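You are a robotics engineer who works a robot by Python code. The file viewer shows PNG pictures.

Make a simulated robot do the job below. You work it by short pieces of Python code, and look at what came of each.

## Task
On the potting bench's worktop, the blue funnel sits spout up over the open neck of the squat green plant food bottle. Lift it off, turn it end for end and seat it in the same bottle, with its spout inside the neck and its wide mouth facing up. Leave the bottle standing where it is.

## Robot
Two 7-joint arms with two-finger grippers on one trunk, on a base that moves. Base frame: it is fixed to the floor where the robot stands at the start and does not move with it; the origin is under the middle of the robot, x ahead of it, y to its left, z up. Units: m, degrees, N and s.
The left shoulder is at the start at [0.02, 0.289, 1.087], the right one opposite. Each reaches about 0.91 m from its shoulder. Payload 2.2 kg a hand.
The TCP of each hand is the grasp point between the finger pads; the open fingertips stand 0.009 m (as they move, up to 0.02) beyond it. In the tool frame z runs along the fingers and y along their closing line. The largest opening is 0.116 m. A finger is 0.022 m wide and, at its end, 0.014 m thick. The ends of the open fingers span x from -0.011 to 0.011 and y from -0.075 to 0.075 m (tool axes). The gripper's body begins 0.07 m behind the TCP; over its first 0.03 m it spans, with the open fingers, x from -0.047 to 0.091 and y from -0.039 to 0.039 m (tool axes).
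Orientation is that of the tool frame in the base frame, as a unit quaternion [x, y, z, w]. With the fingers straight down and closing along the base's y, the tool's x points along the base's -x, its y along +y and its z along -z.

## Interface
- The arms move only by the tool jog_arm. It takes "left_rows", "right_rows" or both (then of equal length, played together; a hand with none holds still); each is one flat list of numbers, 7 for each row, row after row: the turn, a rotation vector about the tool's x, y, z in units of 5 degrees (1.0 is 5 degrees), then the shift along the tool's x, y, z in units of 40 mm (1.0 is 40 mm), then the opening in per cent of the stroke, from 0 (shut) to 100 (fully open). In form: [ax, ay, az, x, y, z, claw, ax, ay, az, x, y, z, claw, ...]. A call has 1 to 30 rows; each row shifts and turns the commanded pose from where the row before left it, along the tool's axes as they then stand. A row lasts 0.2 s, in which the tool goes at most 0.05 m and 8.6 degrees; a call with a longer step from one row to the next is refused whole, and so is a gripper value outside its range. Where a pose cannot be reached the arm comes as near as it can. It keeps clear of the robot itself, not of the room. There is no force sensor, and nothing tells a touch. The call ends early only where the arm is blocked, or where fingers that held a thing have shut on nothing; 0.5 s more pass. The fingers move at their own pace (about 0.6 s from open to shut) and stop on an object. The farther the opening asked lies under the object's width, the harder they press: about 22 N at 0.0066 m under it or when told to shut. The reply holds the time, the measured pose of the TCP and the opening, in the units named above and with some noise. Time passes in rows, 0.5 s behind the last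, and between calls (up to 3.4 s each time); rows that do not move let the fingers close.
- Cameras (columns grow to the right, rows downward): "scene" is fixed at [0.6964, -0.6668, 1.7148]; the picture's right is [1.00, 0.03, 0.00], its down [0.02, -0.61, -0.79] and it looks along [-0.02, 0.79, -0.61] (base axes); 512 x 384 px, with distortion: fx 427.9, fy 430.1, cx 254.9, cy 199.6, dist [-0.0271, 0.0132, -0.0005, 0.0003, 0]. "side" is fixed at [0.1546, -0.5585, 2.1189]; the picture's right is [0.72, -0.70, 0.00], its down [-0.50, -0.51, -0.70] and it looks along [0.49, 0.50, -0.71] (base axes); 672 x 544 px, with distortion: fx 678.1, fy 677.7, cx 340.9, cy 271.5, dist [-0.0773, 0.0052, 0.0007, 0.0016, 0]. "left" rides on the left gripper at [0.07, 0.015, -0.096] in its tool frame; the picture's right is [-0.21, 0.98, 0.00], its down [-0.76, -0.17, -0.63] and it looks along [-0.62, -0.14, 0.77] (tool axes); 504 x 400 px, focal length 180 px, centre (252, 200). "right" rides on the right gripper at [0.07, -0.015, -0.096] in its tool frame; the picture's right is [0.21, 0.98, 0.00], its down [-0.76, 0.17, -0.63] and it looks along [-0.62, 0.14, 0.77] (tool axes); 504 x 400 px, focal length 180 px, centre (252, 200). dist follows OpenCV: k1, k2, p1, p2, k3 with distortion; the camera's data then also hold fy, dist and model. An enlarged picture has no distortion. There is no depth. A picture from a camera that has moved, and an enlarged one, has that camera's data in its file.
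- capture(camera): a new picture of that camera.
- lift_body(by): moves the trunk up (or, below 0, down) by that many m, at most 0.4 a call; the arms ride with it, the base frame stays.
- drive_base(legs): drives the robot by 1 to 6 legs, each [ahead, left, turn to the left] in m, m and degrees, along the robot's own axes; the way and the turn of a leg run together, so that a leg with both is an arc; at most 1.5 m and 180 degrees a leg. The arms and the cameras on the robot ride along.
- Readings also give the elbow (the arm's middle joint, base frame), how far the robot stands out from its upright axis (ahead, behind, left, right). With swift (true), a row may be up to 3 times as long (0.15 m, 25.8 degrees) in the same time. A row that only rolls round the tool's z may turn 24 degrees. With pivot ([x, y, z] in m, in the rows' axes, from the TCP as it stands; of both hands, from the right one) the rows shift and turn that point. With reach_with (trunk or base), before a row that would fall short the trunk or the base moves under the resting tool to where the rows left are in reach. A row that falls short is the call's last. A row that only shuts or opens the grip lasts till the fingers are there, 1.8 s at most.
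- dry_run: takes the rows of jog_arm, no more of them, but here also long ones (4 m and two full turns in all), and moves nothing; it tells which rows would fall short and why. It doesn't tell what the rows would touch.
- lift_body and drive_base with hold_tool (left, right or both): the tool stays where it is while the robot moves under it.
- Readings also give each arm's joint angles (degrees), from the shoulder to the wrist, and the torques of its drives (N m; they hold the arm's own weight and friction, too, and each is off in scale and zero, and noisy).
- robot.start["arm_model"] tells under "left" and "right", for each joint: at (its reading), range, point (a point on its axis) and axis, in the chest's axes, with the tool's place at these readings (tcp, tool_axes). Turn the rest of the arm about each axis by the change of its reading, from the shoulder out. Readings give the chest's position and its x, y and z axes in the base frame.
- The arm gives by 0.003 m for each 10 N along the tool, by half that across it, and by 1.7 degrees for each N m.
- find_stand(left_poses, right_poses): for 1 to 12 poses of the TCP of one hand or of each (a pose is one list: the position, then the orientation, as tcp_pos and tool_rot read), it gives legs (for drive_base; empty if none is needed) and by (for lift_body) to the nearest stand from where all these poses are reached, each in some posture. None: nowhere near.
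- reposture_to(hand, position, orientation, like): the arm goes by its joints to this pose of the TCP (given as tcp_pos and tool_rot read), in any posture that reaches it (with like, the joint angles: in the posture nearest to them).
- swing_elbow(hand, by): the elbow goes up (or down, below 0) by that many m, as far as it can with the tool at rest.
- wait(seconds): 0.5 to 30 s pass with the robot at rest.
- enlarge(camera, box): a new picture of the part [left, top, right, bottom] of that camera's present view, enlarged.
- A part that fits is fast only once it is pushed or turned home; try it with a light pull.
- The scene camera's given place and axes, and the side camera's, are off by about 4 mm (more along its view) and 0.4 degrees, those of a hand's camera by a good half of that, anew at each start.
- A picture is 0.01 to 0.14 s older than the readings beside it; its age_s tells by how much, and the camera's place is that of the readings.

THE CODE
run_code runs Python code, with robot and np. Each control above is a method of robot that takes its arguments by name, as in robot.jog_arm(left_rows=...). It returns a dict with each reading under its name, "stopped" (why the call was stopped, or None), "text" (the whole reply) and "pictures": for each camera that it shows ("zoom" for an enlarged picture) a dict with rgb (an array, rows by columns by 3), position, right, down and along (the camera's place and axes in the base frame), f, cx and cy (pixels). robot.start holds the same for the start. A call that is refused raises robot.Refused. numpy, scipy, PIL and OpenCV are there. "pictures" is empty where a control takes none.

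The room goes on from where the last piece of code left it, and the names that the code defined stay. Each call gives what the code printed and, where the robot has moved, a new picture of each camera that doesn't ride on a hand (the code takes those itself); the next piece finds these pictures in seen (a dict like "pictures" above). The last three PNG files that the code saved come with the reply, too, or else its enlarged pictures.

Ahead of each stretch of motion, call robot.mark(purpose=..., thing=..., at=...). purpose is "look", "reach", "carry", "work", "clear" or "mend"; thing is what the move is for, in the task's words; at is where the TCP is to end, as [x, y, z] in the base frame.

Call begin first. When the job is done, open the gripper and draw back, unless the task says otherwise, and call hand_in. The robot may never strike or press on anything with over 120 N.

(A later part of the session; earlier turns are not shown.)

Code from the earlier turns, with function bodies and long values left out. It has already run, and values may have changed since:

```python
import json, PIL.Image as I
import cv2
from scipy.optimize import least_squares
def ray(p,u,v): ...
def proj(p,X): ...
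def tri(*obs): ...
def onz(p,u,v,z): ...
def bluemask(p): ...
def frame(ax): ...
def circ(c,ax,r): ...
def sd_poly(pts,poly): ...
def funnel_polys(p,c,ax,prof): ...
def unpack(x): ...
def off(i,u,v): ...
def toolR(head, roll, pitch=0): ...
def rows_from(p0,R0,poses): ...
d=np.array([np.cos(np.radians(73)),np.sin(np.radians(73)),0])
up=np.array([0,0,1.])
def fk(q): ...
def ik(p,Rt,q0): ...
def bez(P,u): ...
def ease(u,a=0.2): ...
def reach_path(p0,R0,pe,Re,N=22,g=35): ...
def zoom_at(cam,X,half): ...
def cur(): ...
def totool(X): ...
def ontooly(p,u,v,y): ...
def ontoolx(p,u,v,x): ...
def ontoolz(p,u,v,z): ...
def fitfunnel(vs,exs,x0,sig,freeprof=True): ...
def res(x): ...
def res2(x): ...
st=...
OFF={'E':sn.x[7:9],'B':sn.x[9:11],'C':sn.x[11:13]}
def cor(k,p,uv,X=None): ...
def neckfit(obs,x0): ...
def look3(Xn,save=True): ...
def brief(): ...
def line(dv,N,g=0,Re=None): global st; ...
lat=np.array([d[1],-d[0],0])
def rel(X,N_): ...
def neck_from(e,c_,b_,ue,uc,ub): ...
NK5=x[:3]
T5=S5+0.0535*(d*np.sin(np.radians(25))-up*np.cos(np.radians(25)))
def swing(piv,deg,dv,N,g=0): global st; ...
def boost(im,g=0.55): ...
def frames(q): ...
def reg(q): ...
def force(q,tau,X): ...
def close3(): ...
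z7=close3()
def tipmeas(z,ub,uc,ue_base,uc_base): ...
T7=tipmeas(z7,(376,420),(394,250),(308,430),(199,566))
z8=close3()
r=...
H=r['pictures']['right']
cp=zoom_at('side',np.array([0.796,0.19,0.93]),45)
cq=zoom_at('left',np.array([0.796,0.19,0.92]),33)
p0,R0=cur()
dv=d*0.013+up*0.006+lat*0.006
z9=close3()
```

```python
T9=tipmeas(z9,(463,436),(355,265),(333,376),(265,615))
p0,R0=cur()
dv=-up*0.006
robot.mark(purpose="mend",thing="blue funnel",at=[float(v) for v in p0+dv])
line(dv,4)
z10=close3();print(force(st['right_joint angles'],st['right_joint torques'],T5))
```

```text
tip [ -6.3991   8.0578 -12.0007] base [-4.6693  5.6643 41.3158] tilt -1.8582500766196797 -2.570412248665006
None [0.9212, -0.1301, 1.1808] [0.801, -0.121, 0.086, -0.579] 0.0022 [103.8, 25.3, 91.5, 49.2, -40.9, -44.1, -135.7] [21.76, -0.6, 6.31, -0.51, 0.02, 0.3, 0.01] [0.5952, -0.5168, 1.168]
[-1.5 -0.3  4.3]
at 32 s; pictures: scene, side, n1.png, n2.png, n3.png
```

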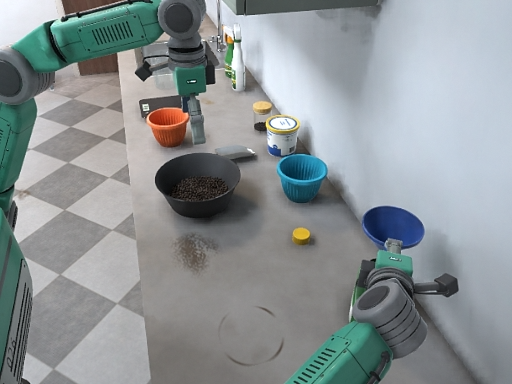

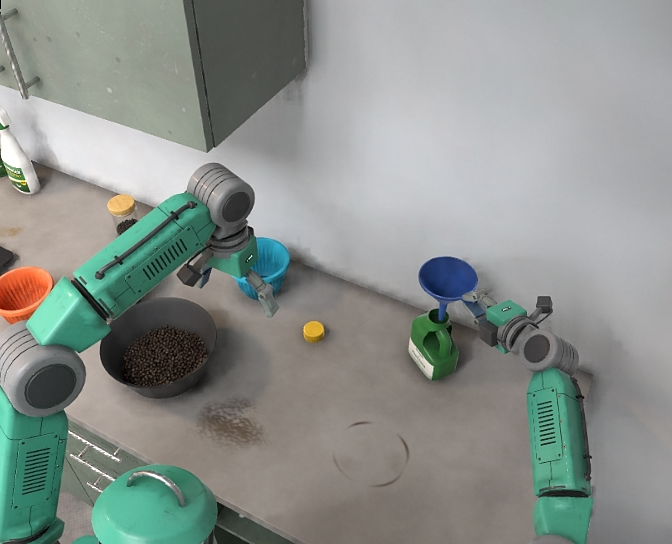

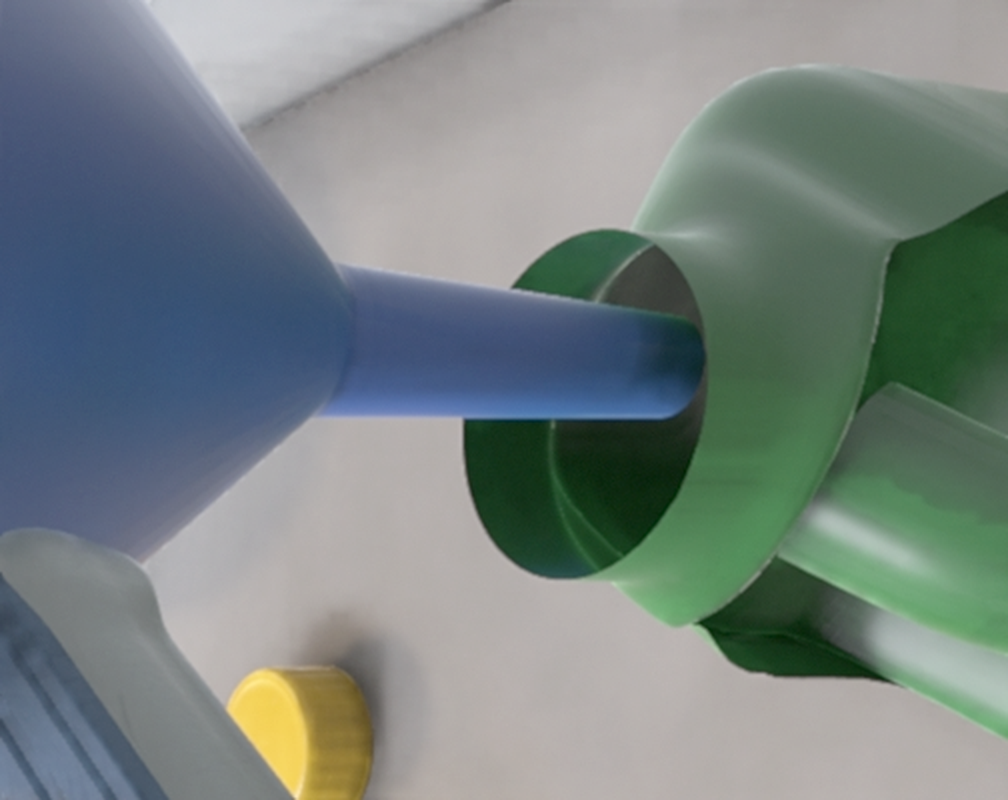

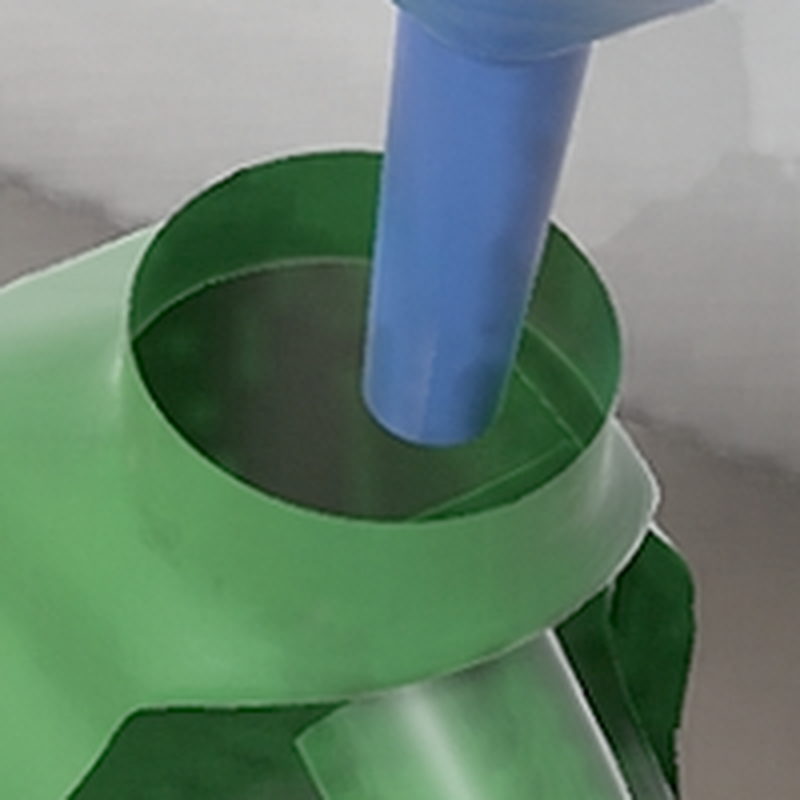

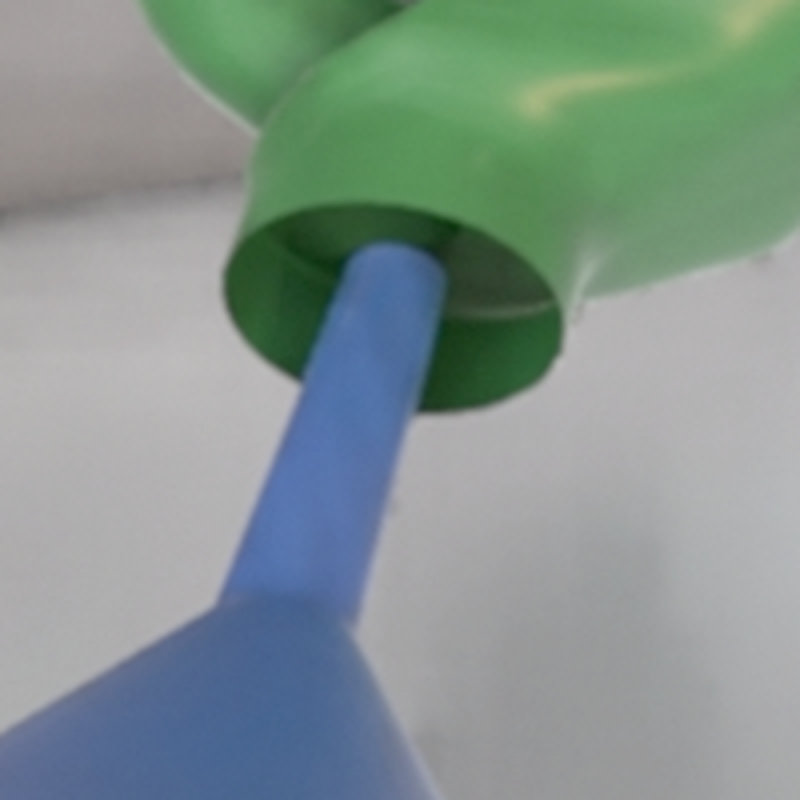

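```python
T10=tipmeas(z10,(432,398),(394,271),(327,340),(288,615))
p0,R0=cur()
dv=-lat*0.015
robot.mark(purpose="mend",thing="blue funnel",at=[float(v) for v in p0+dv])
line(dv,7)
z11=close3();print(force(st['right_joint angles'],st['right_joint torques'],T5))
```

```text
tip [ -1.8594   8.3551 -12.9893] base [-2.2803  7.1228 40.3481] tilt 0.4521353081764769 -1.3234348608056932
None [0.9058, -0.1249, 1.1797] [0.802, -0.12, 0.088, -0.579] 0.0022 [104.8, 27.2, 89.7, 55.1, -42.1, -40.6, -132.4] [23.31, -0.45, 7.56, -1.0, 0.31, 0.09, 0.13] [0.5922, -0.5245, 1.1718]
[1.1 0.8 2.3]
at 33 s; pictures: scene, side, n1.png, n2.png, n3.png
```

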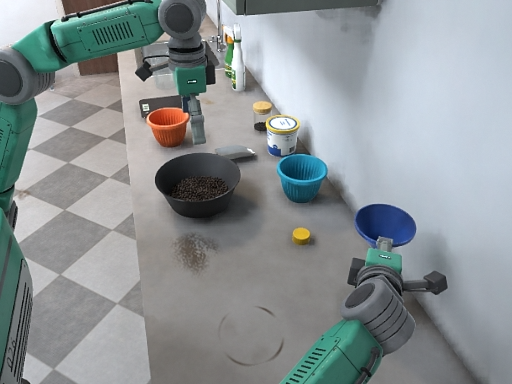

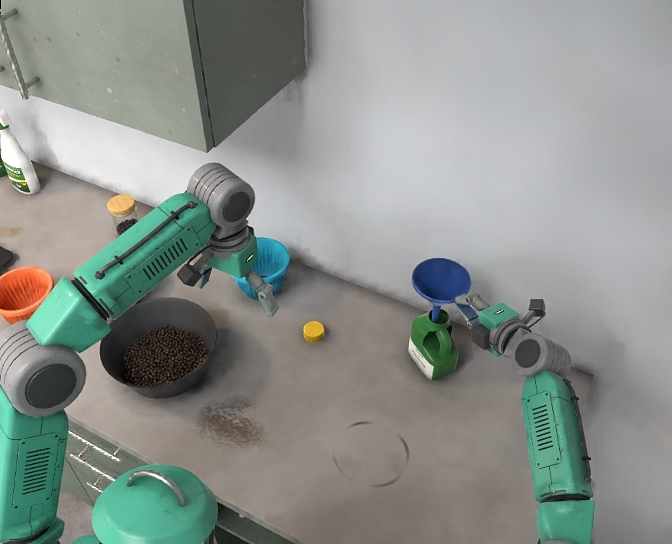

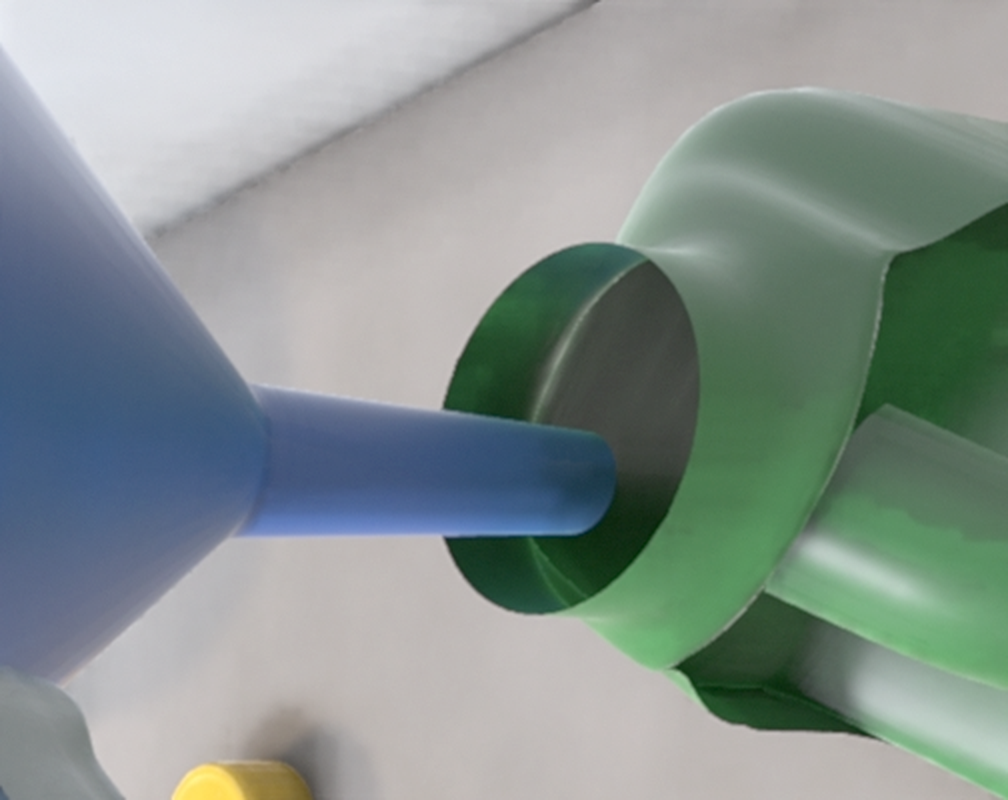

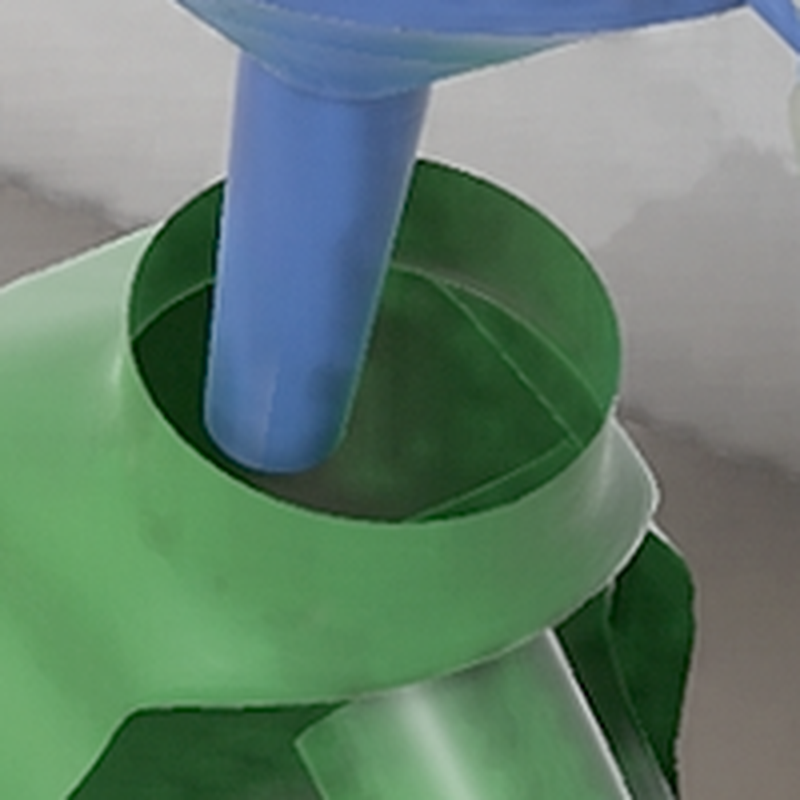

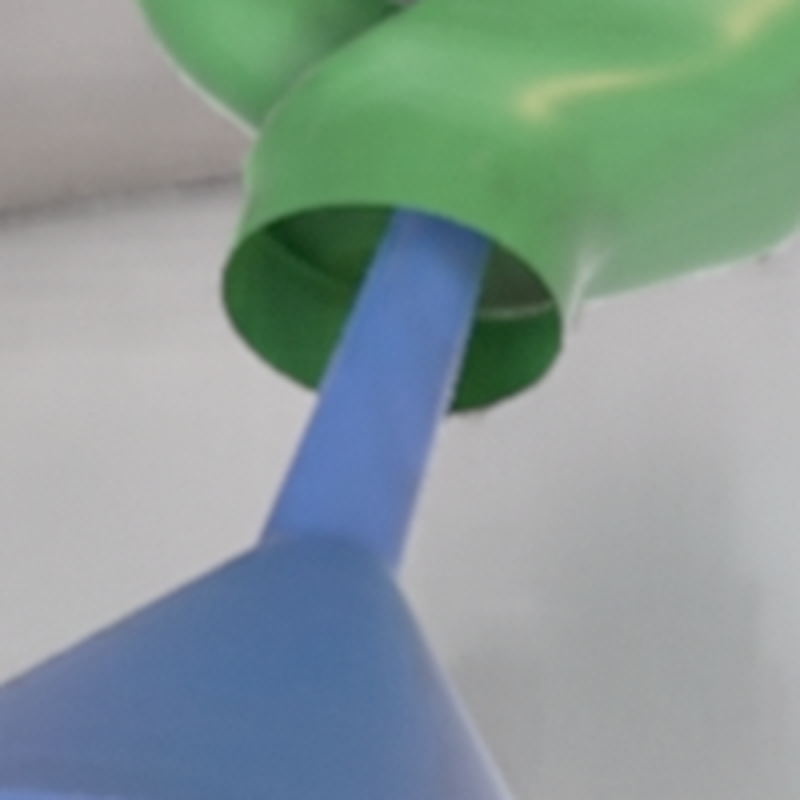

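```python
ez,bz,cz=z11
T11,e=tri((ez,*cor('E',ez,(583/2,484/2))),(bz,*cor('B',bz,(236+275/4,170+424/4))));print(rel(T11,NK5)*1000,e)
NK6=NK5+(-d*0.0008+lat*0.0005)
dv=np.r_[(NK6-d*0.0075-T11)[:2],0];print(dv)
p0,R0=cur()
robot.mark(purpose="carry",thing="blue funnel",at=[float(v) for v in p0+dv])
line(dv,6)
z12=close3();print(force(st['right_joint angles'],st['right_joint torques'],T5))
```

```text
[ 0.235  -8.539  -8.3609] [0.00022255683944161662, 0.00022255683944181882]
[ 0.0061 -0.0108  0.    ]
None [0.9121, -0.1345, 1.1786] [0.803, -0.121, 0.085, -0.578] 0.0022 [104.4, 27.6, 90.3, 53.8, -41.3, -42.3, -133.9] [24.08, 0.35, 7.63, -1.03, 0.16, 0.46, 0.07] [0.5942, -0.5312, 1.1692]
[ 0.8 -0.2  1.7]
at 35 s; pictures: scene, side, n1.png, n2.png, n3.png
```

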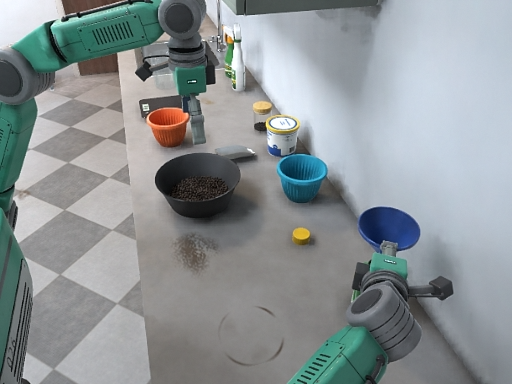

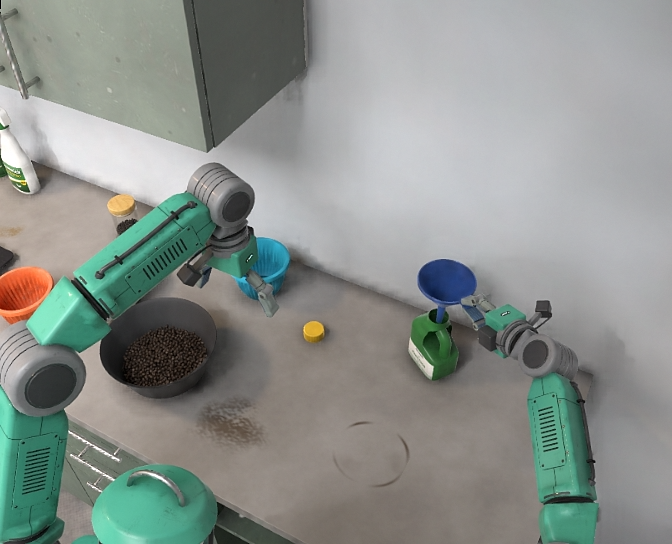

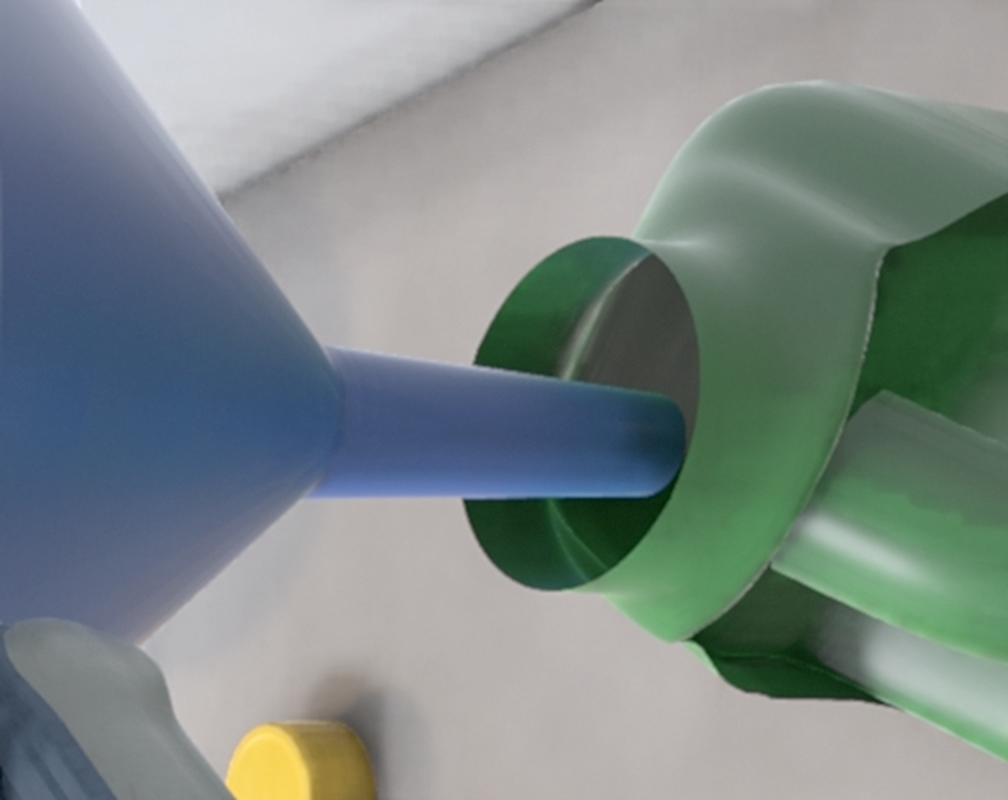

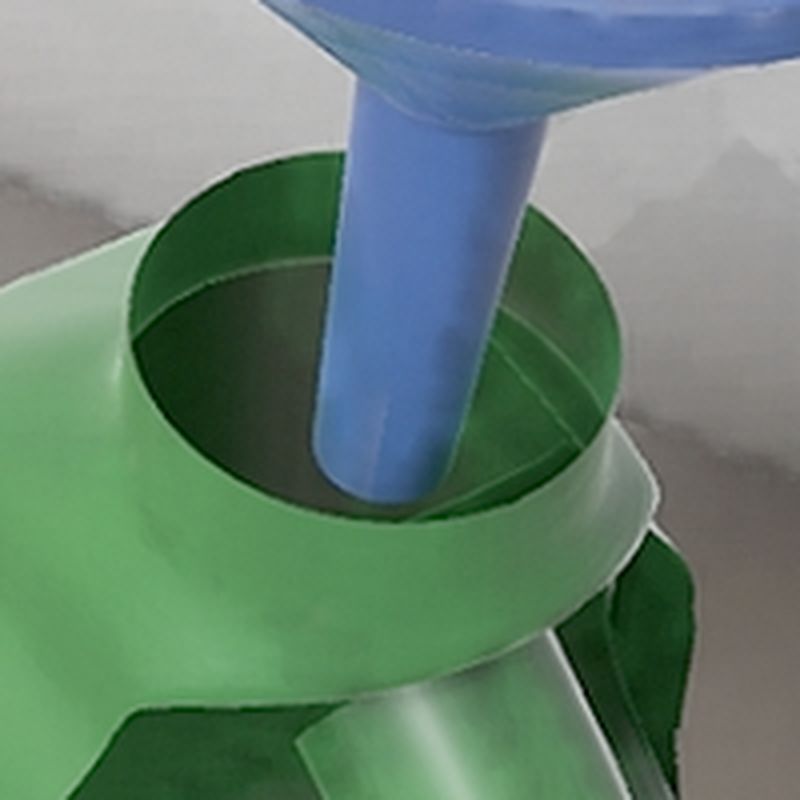

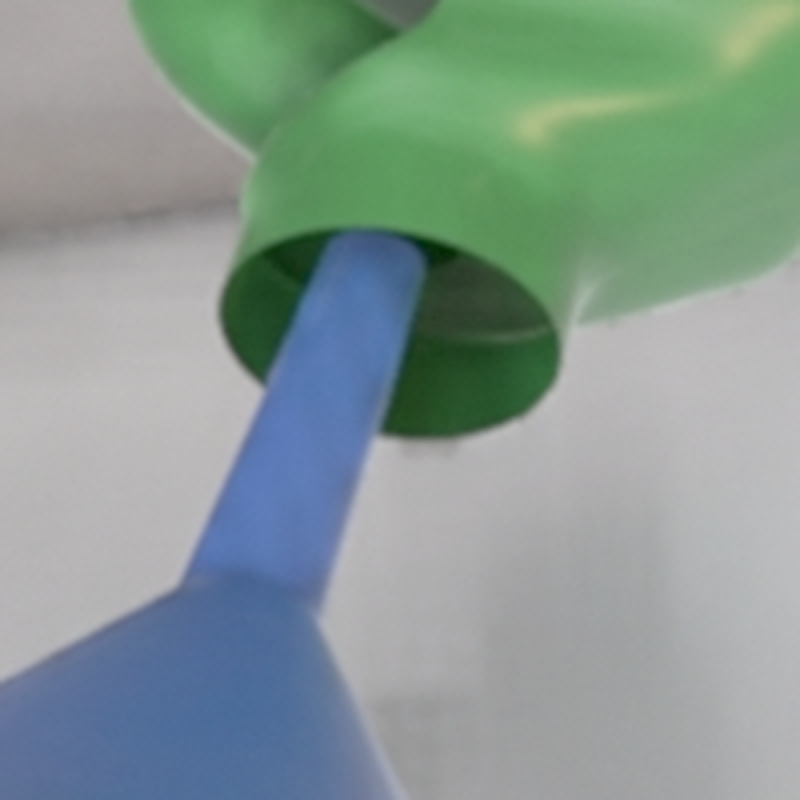

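```python
from scipy.ndimage import map_coordinates, gaussian_filter
PROF=[(0,0.057),(0.0055,0.057),(0.0056,0.055),(0.0718,0.0084),(0.1252,0.0056)]
def fpose(x):
    a=up+(-d)*np.tan(x[3])+lat*np.tan(x[4]);a/=np.linalg.norm(a)
    return x[:3]+a*0.1252,-a
def outline(p,x,o):
    c_,ax=fpose(x);sc=p['f']/np.linalg.norm(x[:3]-p['position'])
    polys=[q+o*sc for q in funnel_polys(p,c_,ax,PROF)];P=[];Nn_=[]
    for q in polys:
        cen=q.mean(0);q2=np.roll(q,-1,0)
        for a,b_ in zip(q,q2):
            L_=np.linalg.norm(b_-a)
            if L_<0.3: continue
            nn=np.array([(b_-a)[1],-(b_-a)[0]])/L_;nn*=np.sign(nn@(a-cen))
            k=max(1,int(L_/4))
            for j in range(k): P.append(a+(b_-a)*(j+.5)/k);Nn_.append(nn)
    P=np.array(P);Nn_=np.array(Nn_);k=np.min([sd_poly(P,q) for q in polys],0)>-0.15
    return P[k],Nn_[k]
def edges(p,P,Nn_,rng):
    im=gaussian_filter(p['rgb'].astype(float),(0.7,0.7,0));ss=np.arange(-rng-3,rng+3.01,0.5);out=[];h,w_=im.shape[:2]
    for a,nn in zip(P,Nn_):
        Q=a+ss[:,None]*nn
        if Q.min()<1 or Q[:,0].max()>w_-2 or Q[:,1].max()>h-2: continue
        v=np.stack([map_coordinates(im[...,k],[Q[:,1],Q[:,0]],order=1) for k in range(3)],1)
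        g=np.linalg.norm(v[2:]-v[:-2],axis=1);g[:5]=0;g[-5:]=0;j=g.argmax()+1
        vi,vo=v[j-5],v[j+5]
        blue=lambda v:(v[2]-v[0])/(v[2]+1)>0.22 and v[2]>v[1]+4
        if g.max()>10 and blue(vi) and not blue(vo): out.append(Q[j])
    return np.array(out)
def fitpose(x0,show=True):
    mid=x0[:3]+up*0.07
    vs=[zoom_at('right',mid,100),zoom_at('side',mid,48),zoom_at('left',x0[:3]+up*0.03,33),zoom_at('scene',mid+up*0.02,42)]
    O0=np.array([OFF['E'],OFF['B'],OFF['C'],[0.0,-0.011]]);sig=[0.0005,0.002,0.002,0.004]
    x=np.r_[x0[:5],O0.ravel()]
    for rng in (12,6,3):
        Es=[edges(p,*outline(p,x,x[5+2*i:7+2*i]),rng) for i,p in enumerate(vs)]
        def res(x):
            c_,ax=fpose(x);r=[]
            for i,(p,P) in enumerate(zip(vs,Es)):
                o=x[5+2*i:7+2*i];sc=p['f']/np.linalg.norm(x[:3]-p['position'])
                if len(P): r.append(np.min([sd_poly(P-o*sc,q) for q in funnel_polys(p,c_,ax,PROF)],0)/sc/0.0007)
                r.append((o-O0[i])/sig[i])
            return np.concatenate(r)
        s_=least_squares(res,x,loss='cauchy',x_scale=0.01,max_nfev=25);x=s_.x
    print('tip',rel(x[:3],NK6)*1000,'lean to tab',np.degrees(x[3]),'lean to wall',np.degrees(x[4]),'offs',(x[5:]-O0.ravel())*1000,[len(e) for e in Es],np.median(np.abs(s_.fun)))
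    ims=[]
    for i,p in enumerate(vs):
        im=p['rgb'].copy()
        for a in outline(p,x,x[5+2*i:7+2*i])[0]: cv2.circle(im,tuple(np.round(a).astype(int)),0,(255,0,0),-1)
        for a in Es[i]: cv2.circle(im,tuple(np.round(a).astype(int)),0,(255,255,0),-1)
        ims.append(cv2.resize(im,(672,544)))
    if show: I.fromarray(np.vstack([np.hstack(ims[:2]),np.hstack(ims[2:])])).save('fit.png')
    return x
xf=fitpose(np.r_[NK6-d*0.004-up*0.012,np.radians(1.5),np.radians(-1)])
p0,R0=cur();print(R0.as_matrix())
```

```text
tip [-7.2472  0.5347 -8.7354] lean to tab 2.0817748560694365 lean to wall -0.0814704828584498 offs [-1.2426  0.2368 -3.7083 -0.1855  3.7184 -0.0753 -3.4646 -4.1101] [143, 295, 139, 174] 0.3270978675932873
[[ 0.9563 -0.096   0.2762]
 [-0.2924 -0.3031  0.907 ]
 [-0.0034 -0.9481 -0.3179]]
at 35 s; pictures: fit.png
```

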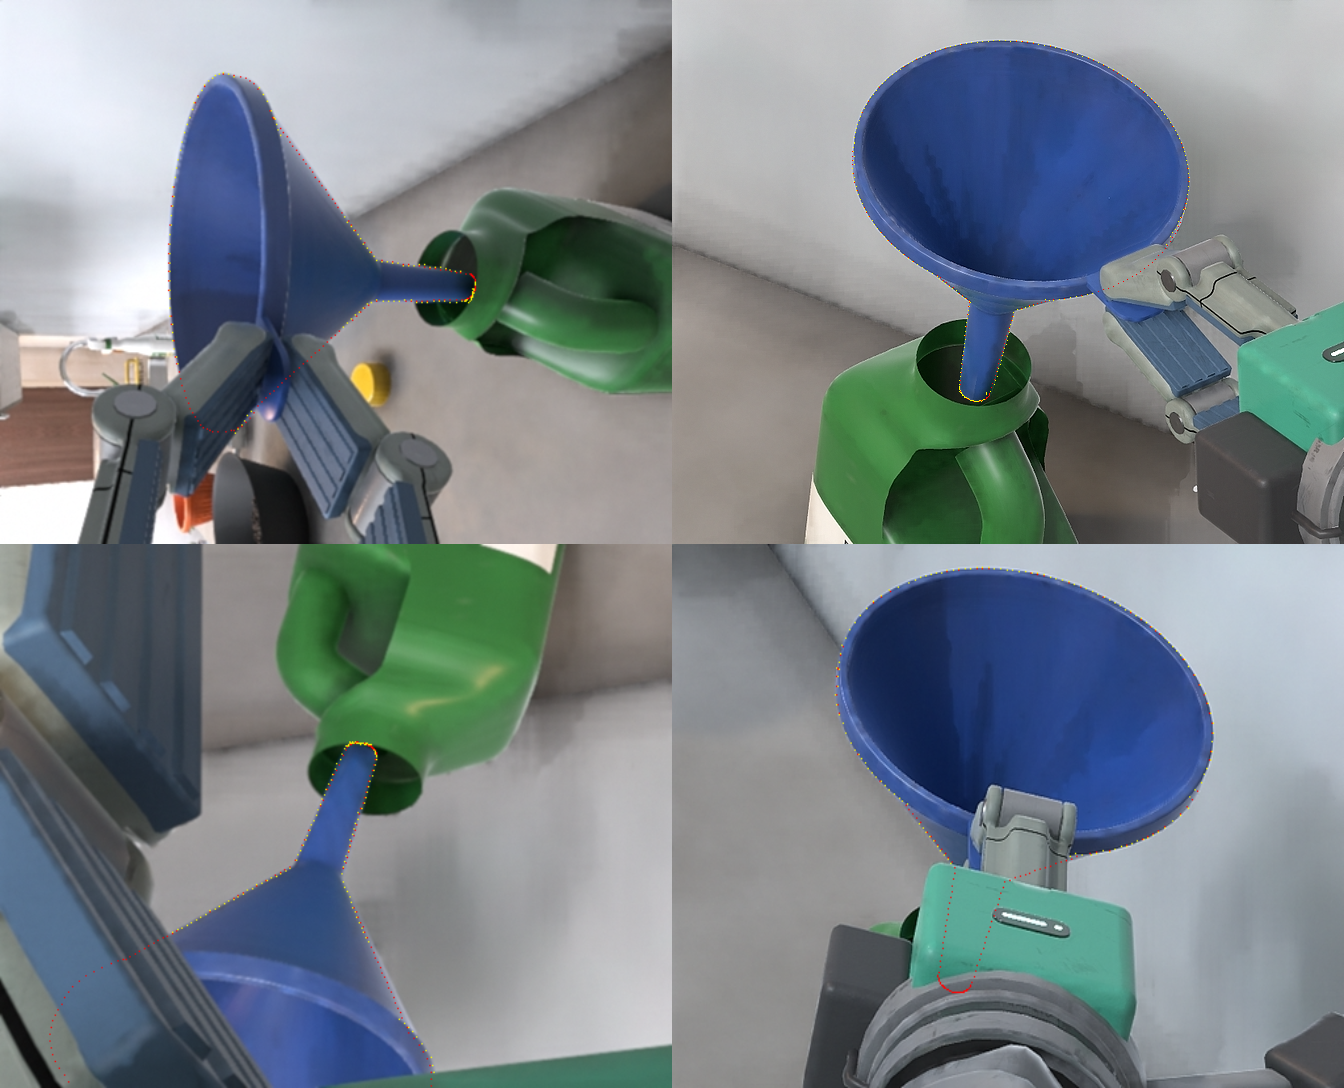

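```python
p0,R0=cur()
dv=-d*0.0024+up*0.0012
robot.mark(purpose="carry",thing="blue funnel",at=[float(v) for v in p0+dv])
line(dv,3)
z13=close3();print(force(st['right_joint angles'],st['right_joint torques'],T5))
xf=fitpose(np.r_[xf[:3]-d*0.003,np.radians(1),0])
```

```text
None [0.9105, -0.1371, 1.1795] [0.803, -0.121, 0.085, -0.578] 0.0022 [104.7, 28.2, 90.1, 54.5, -41.4, -42.2, -133.6] [24.22, -0.04, 8.17, -1.54, 0.38, 0.46, 0.06] [0.5929, -0.5331, 1.1699]
[1.4 0.3 0.7]
tip [ -8.6744   2.6464 -10.7465] lean to tab 1.7060115192892586 lean to wall -0.4274203421071815 offs [-2.7354  2.8235 -3.7659  0.3741  1.1964  0.2396 -5.1296 -4.6222] [152, 293, 140, 176] 0.36923515116198335
at 35 s; pictures: scene, side, n2.png, n3.png, fit.png
```

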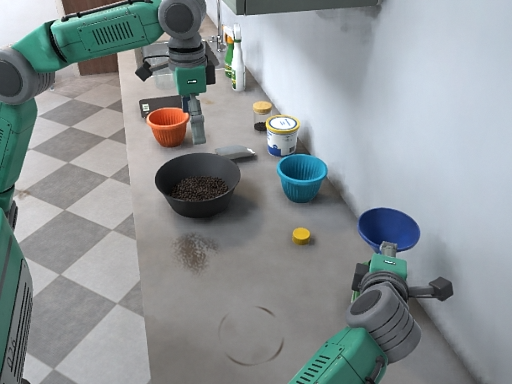

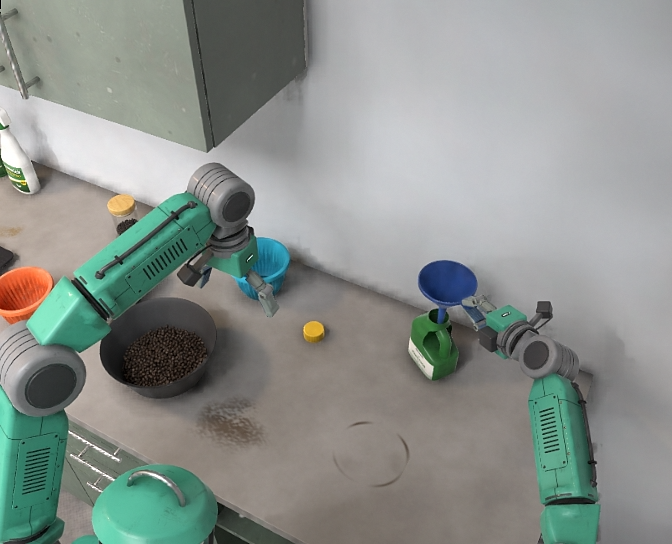

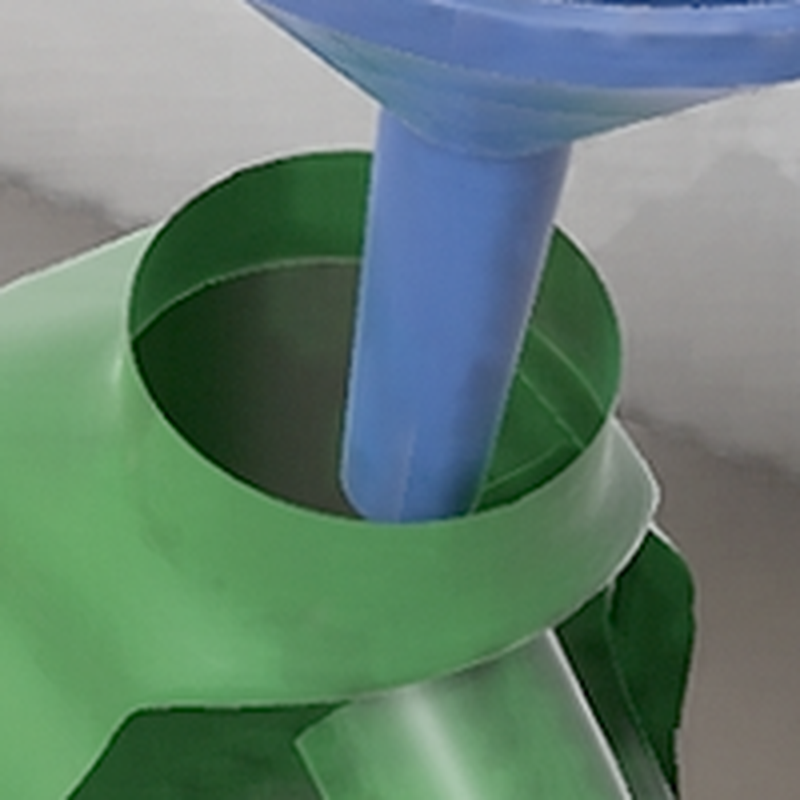

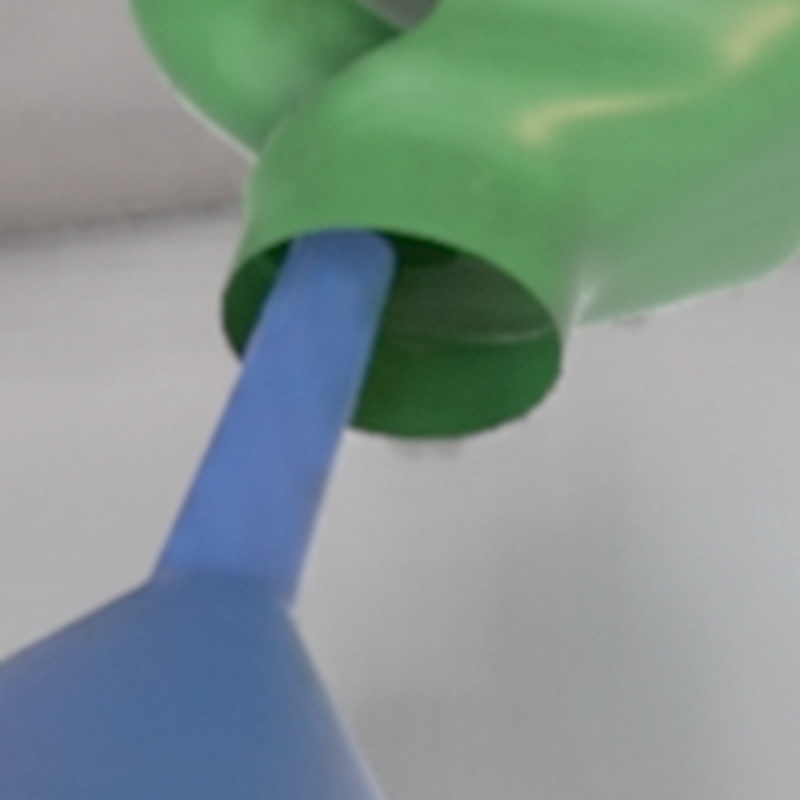

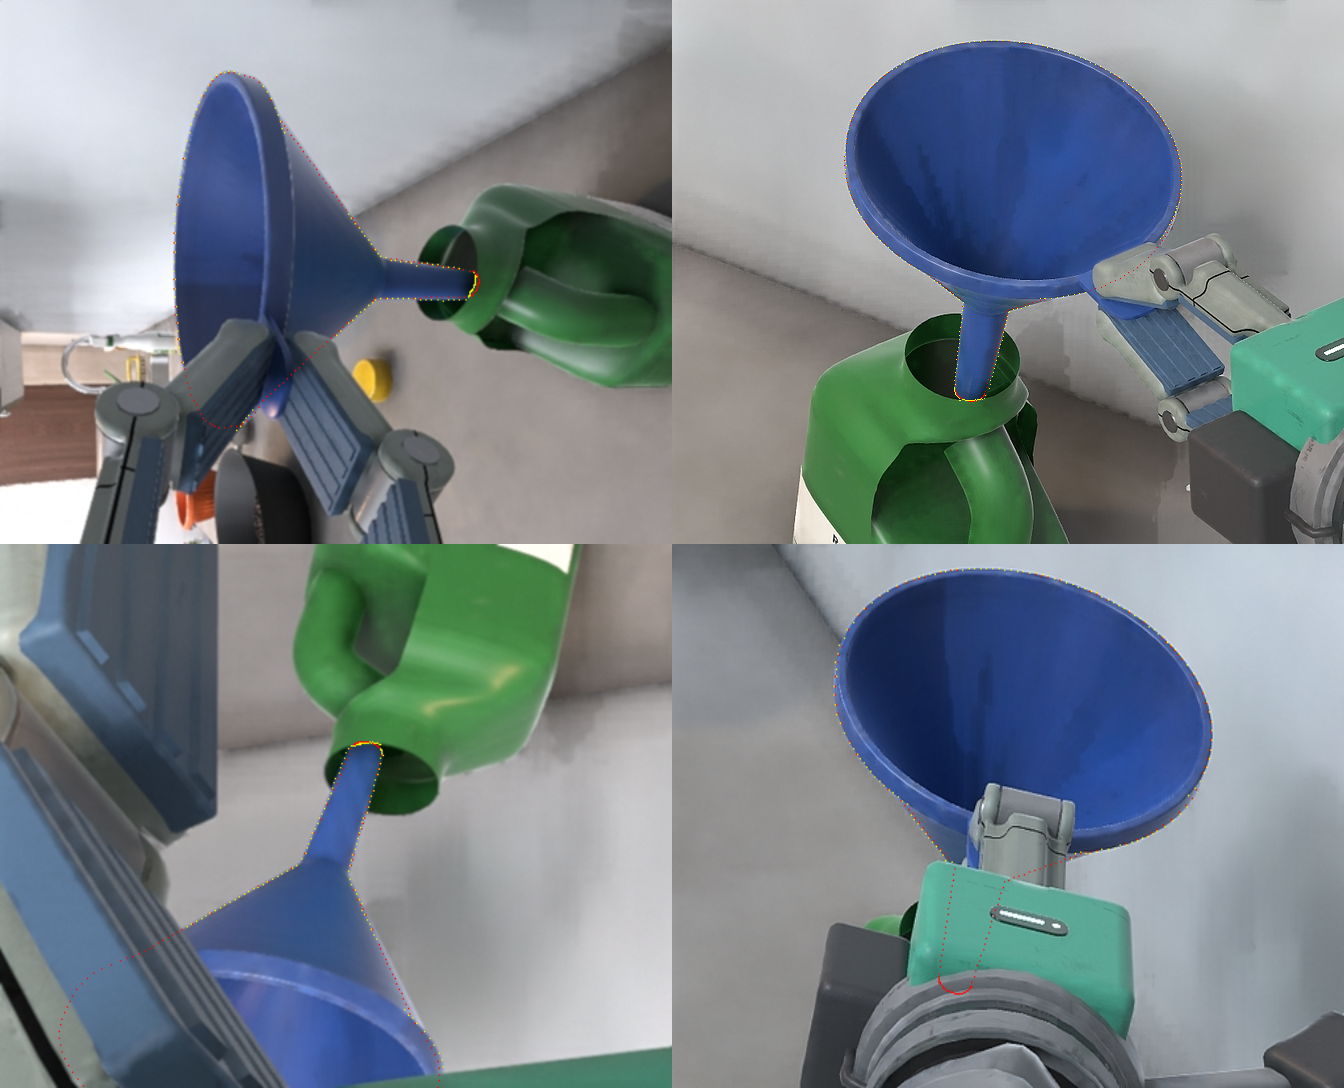

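```python
p0,R0=cur()
robot.mark(purpose="clear",thing="blue funnel",at=[float(v) for v in p0-d*0.12])
st=robot.jog_arm(right_rows=[0,0,0,0,0,0,12.0]);brief()
z14=close3()
xf=fitpose(np.r_[xf[:3],np.radians(0.5),0])
```

```text
None [0.9115, -0.1381, 1.1791] [0.805, -0.121, 0.085, -0.575] 0.0125 [104.8, 28.1, 89.9, 54.4, -41.5, -42.5, -133.4] [25.33, -0.57, 8.71, -1.35, 0.43, 0.69, 0.11] [0.5926, -0.5335, 1.1674]
tip [-10.4628   0.7439 -10.1155] lean to tab 1.2846708448774886 lean to wall -0.24359123328210638 offs [-1.9125  1.4172 -2.6942 -0.6438  2.2476  1.2813 -2.7726 -4.3404] [130, 295, 144, 171] 0.3296890837224707
at 36 s; pictures: scene, side, n2.png, n3.png, fit.png
```

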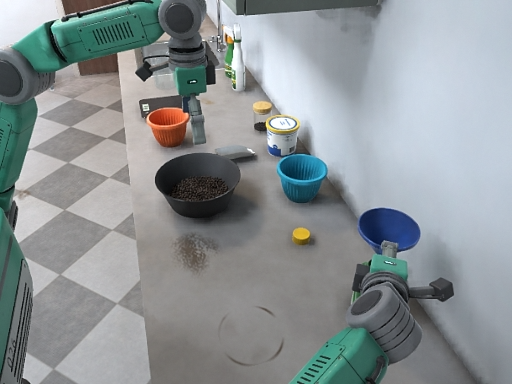

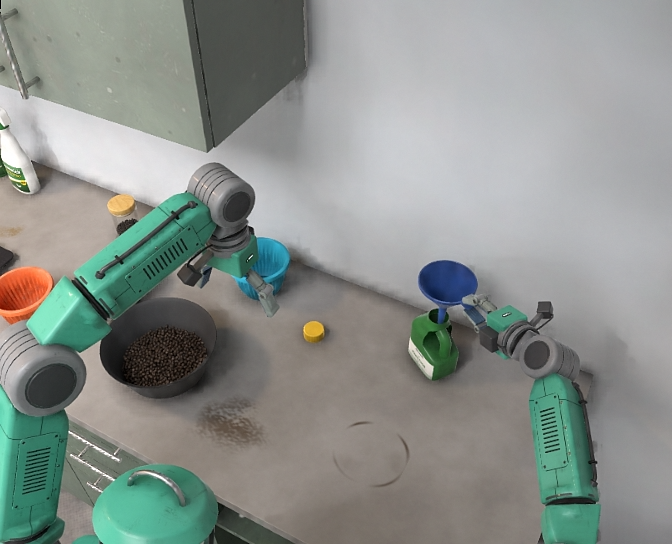

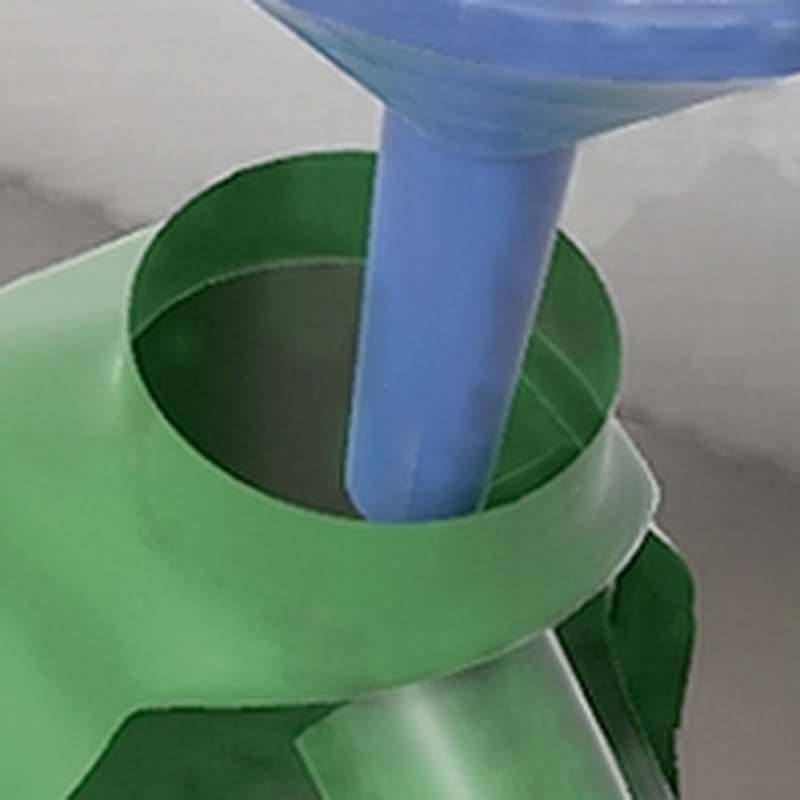

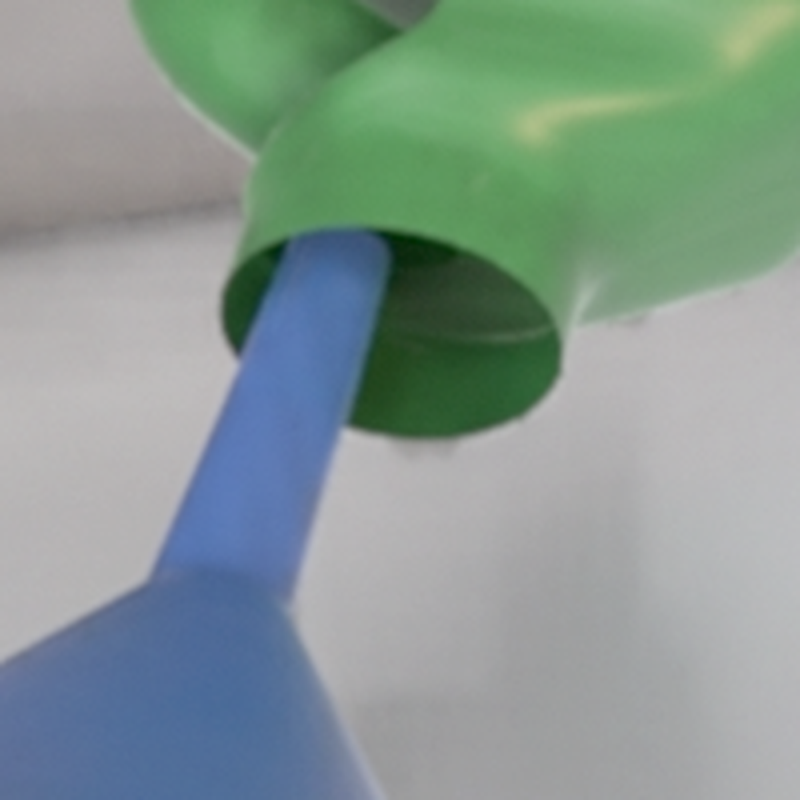

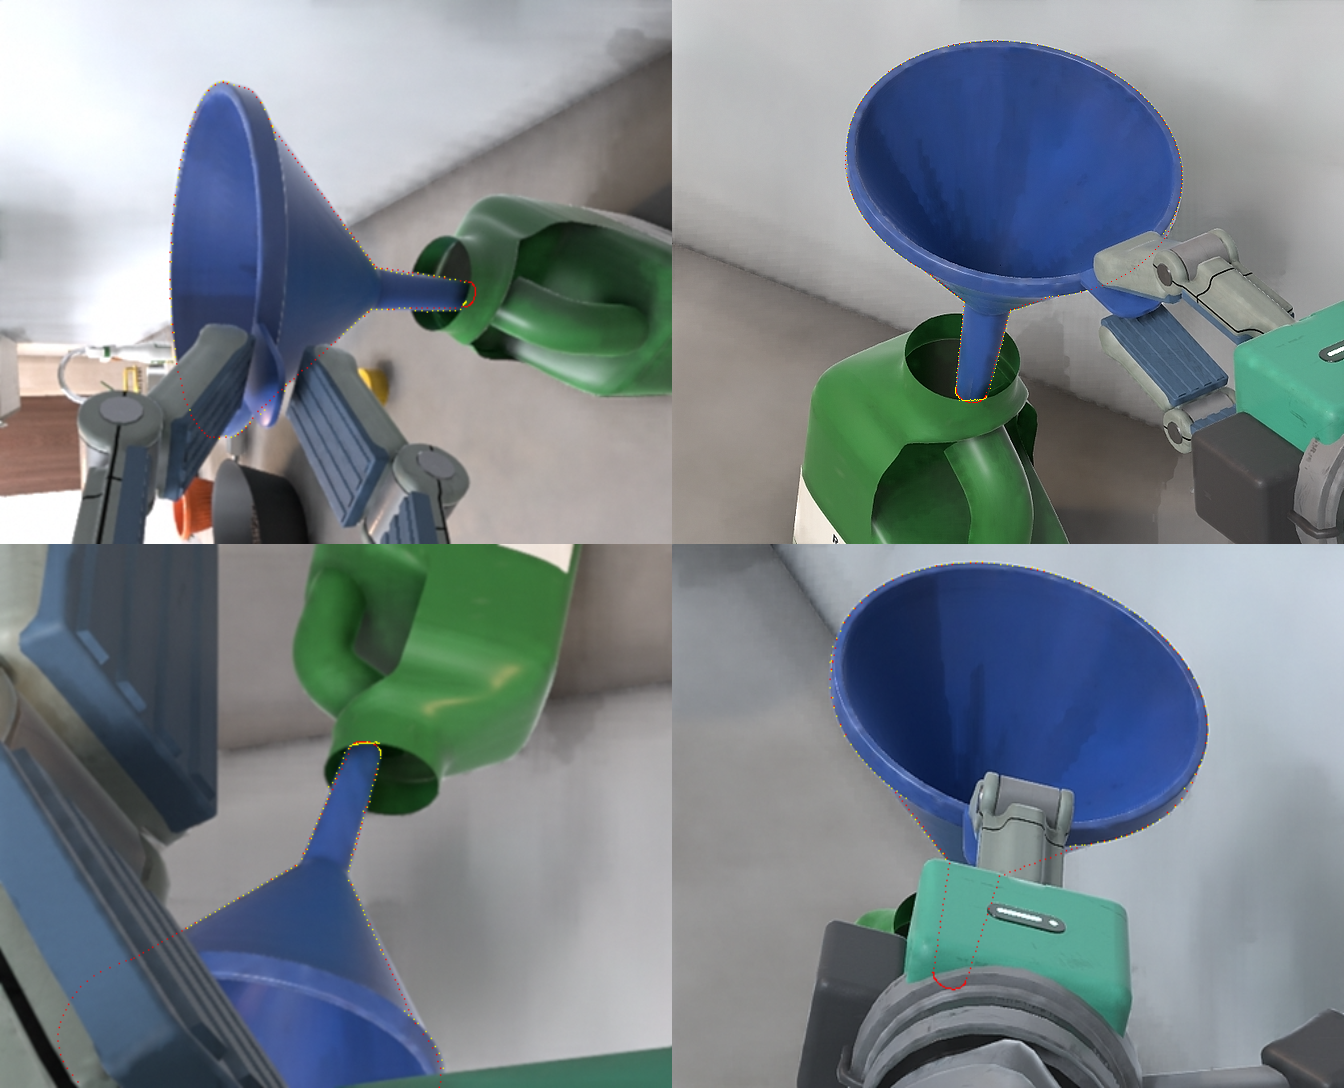

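```python
box=[390,250,500,385]
a0=robot.enlarge(camera='side',box=box)['pictures']['zoom']
st=robot.wait(seconds=3);brief()
a1=robot.enlarge(camera='side',box=box)['pictures']['zoom']
def ext(p):
    cc=bluemask(p);m=cv2.moments(cc.astype(np.float32));return cc.min(0),cc.max(0),round(m['m10']/m['m00'],1),round(m['m01']/m['m00'],1)
print(ext(a0),ext(a1))
e_=robot.enlarge(camera='right',box=[210,130,310,210])['pictures']['zoom']
I.fromarray(np.hstack([a0['rgb'],a1['rgb']])).save('n1.png');I.fromarray(e_['rgb']).resize((1008,800),I.LANCZOS).save('n2.png')
```

```text
None [0.9114, -0.1371, 1.1802] [0.805, -0.12, 0.086, -0.574] 0.0125 [104.9, 28.0, 89.8, 54.3, -41.5, -42.5, -133.4] [24.74, -0.13, 8.84, -1.38, 0.51, 0.78, 0.06] [0.5953, -0.5308, 1.1711]
(array([226.,  40.]), array([496., 298.]), 350.8, 147.3) (array([223.,  40.]), array([495., 297.]), 348.2, 146.0)
at 39 s; pictures: scene, side, n1.png, n2.png
```

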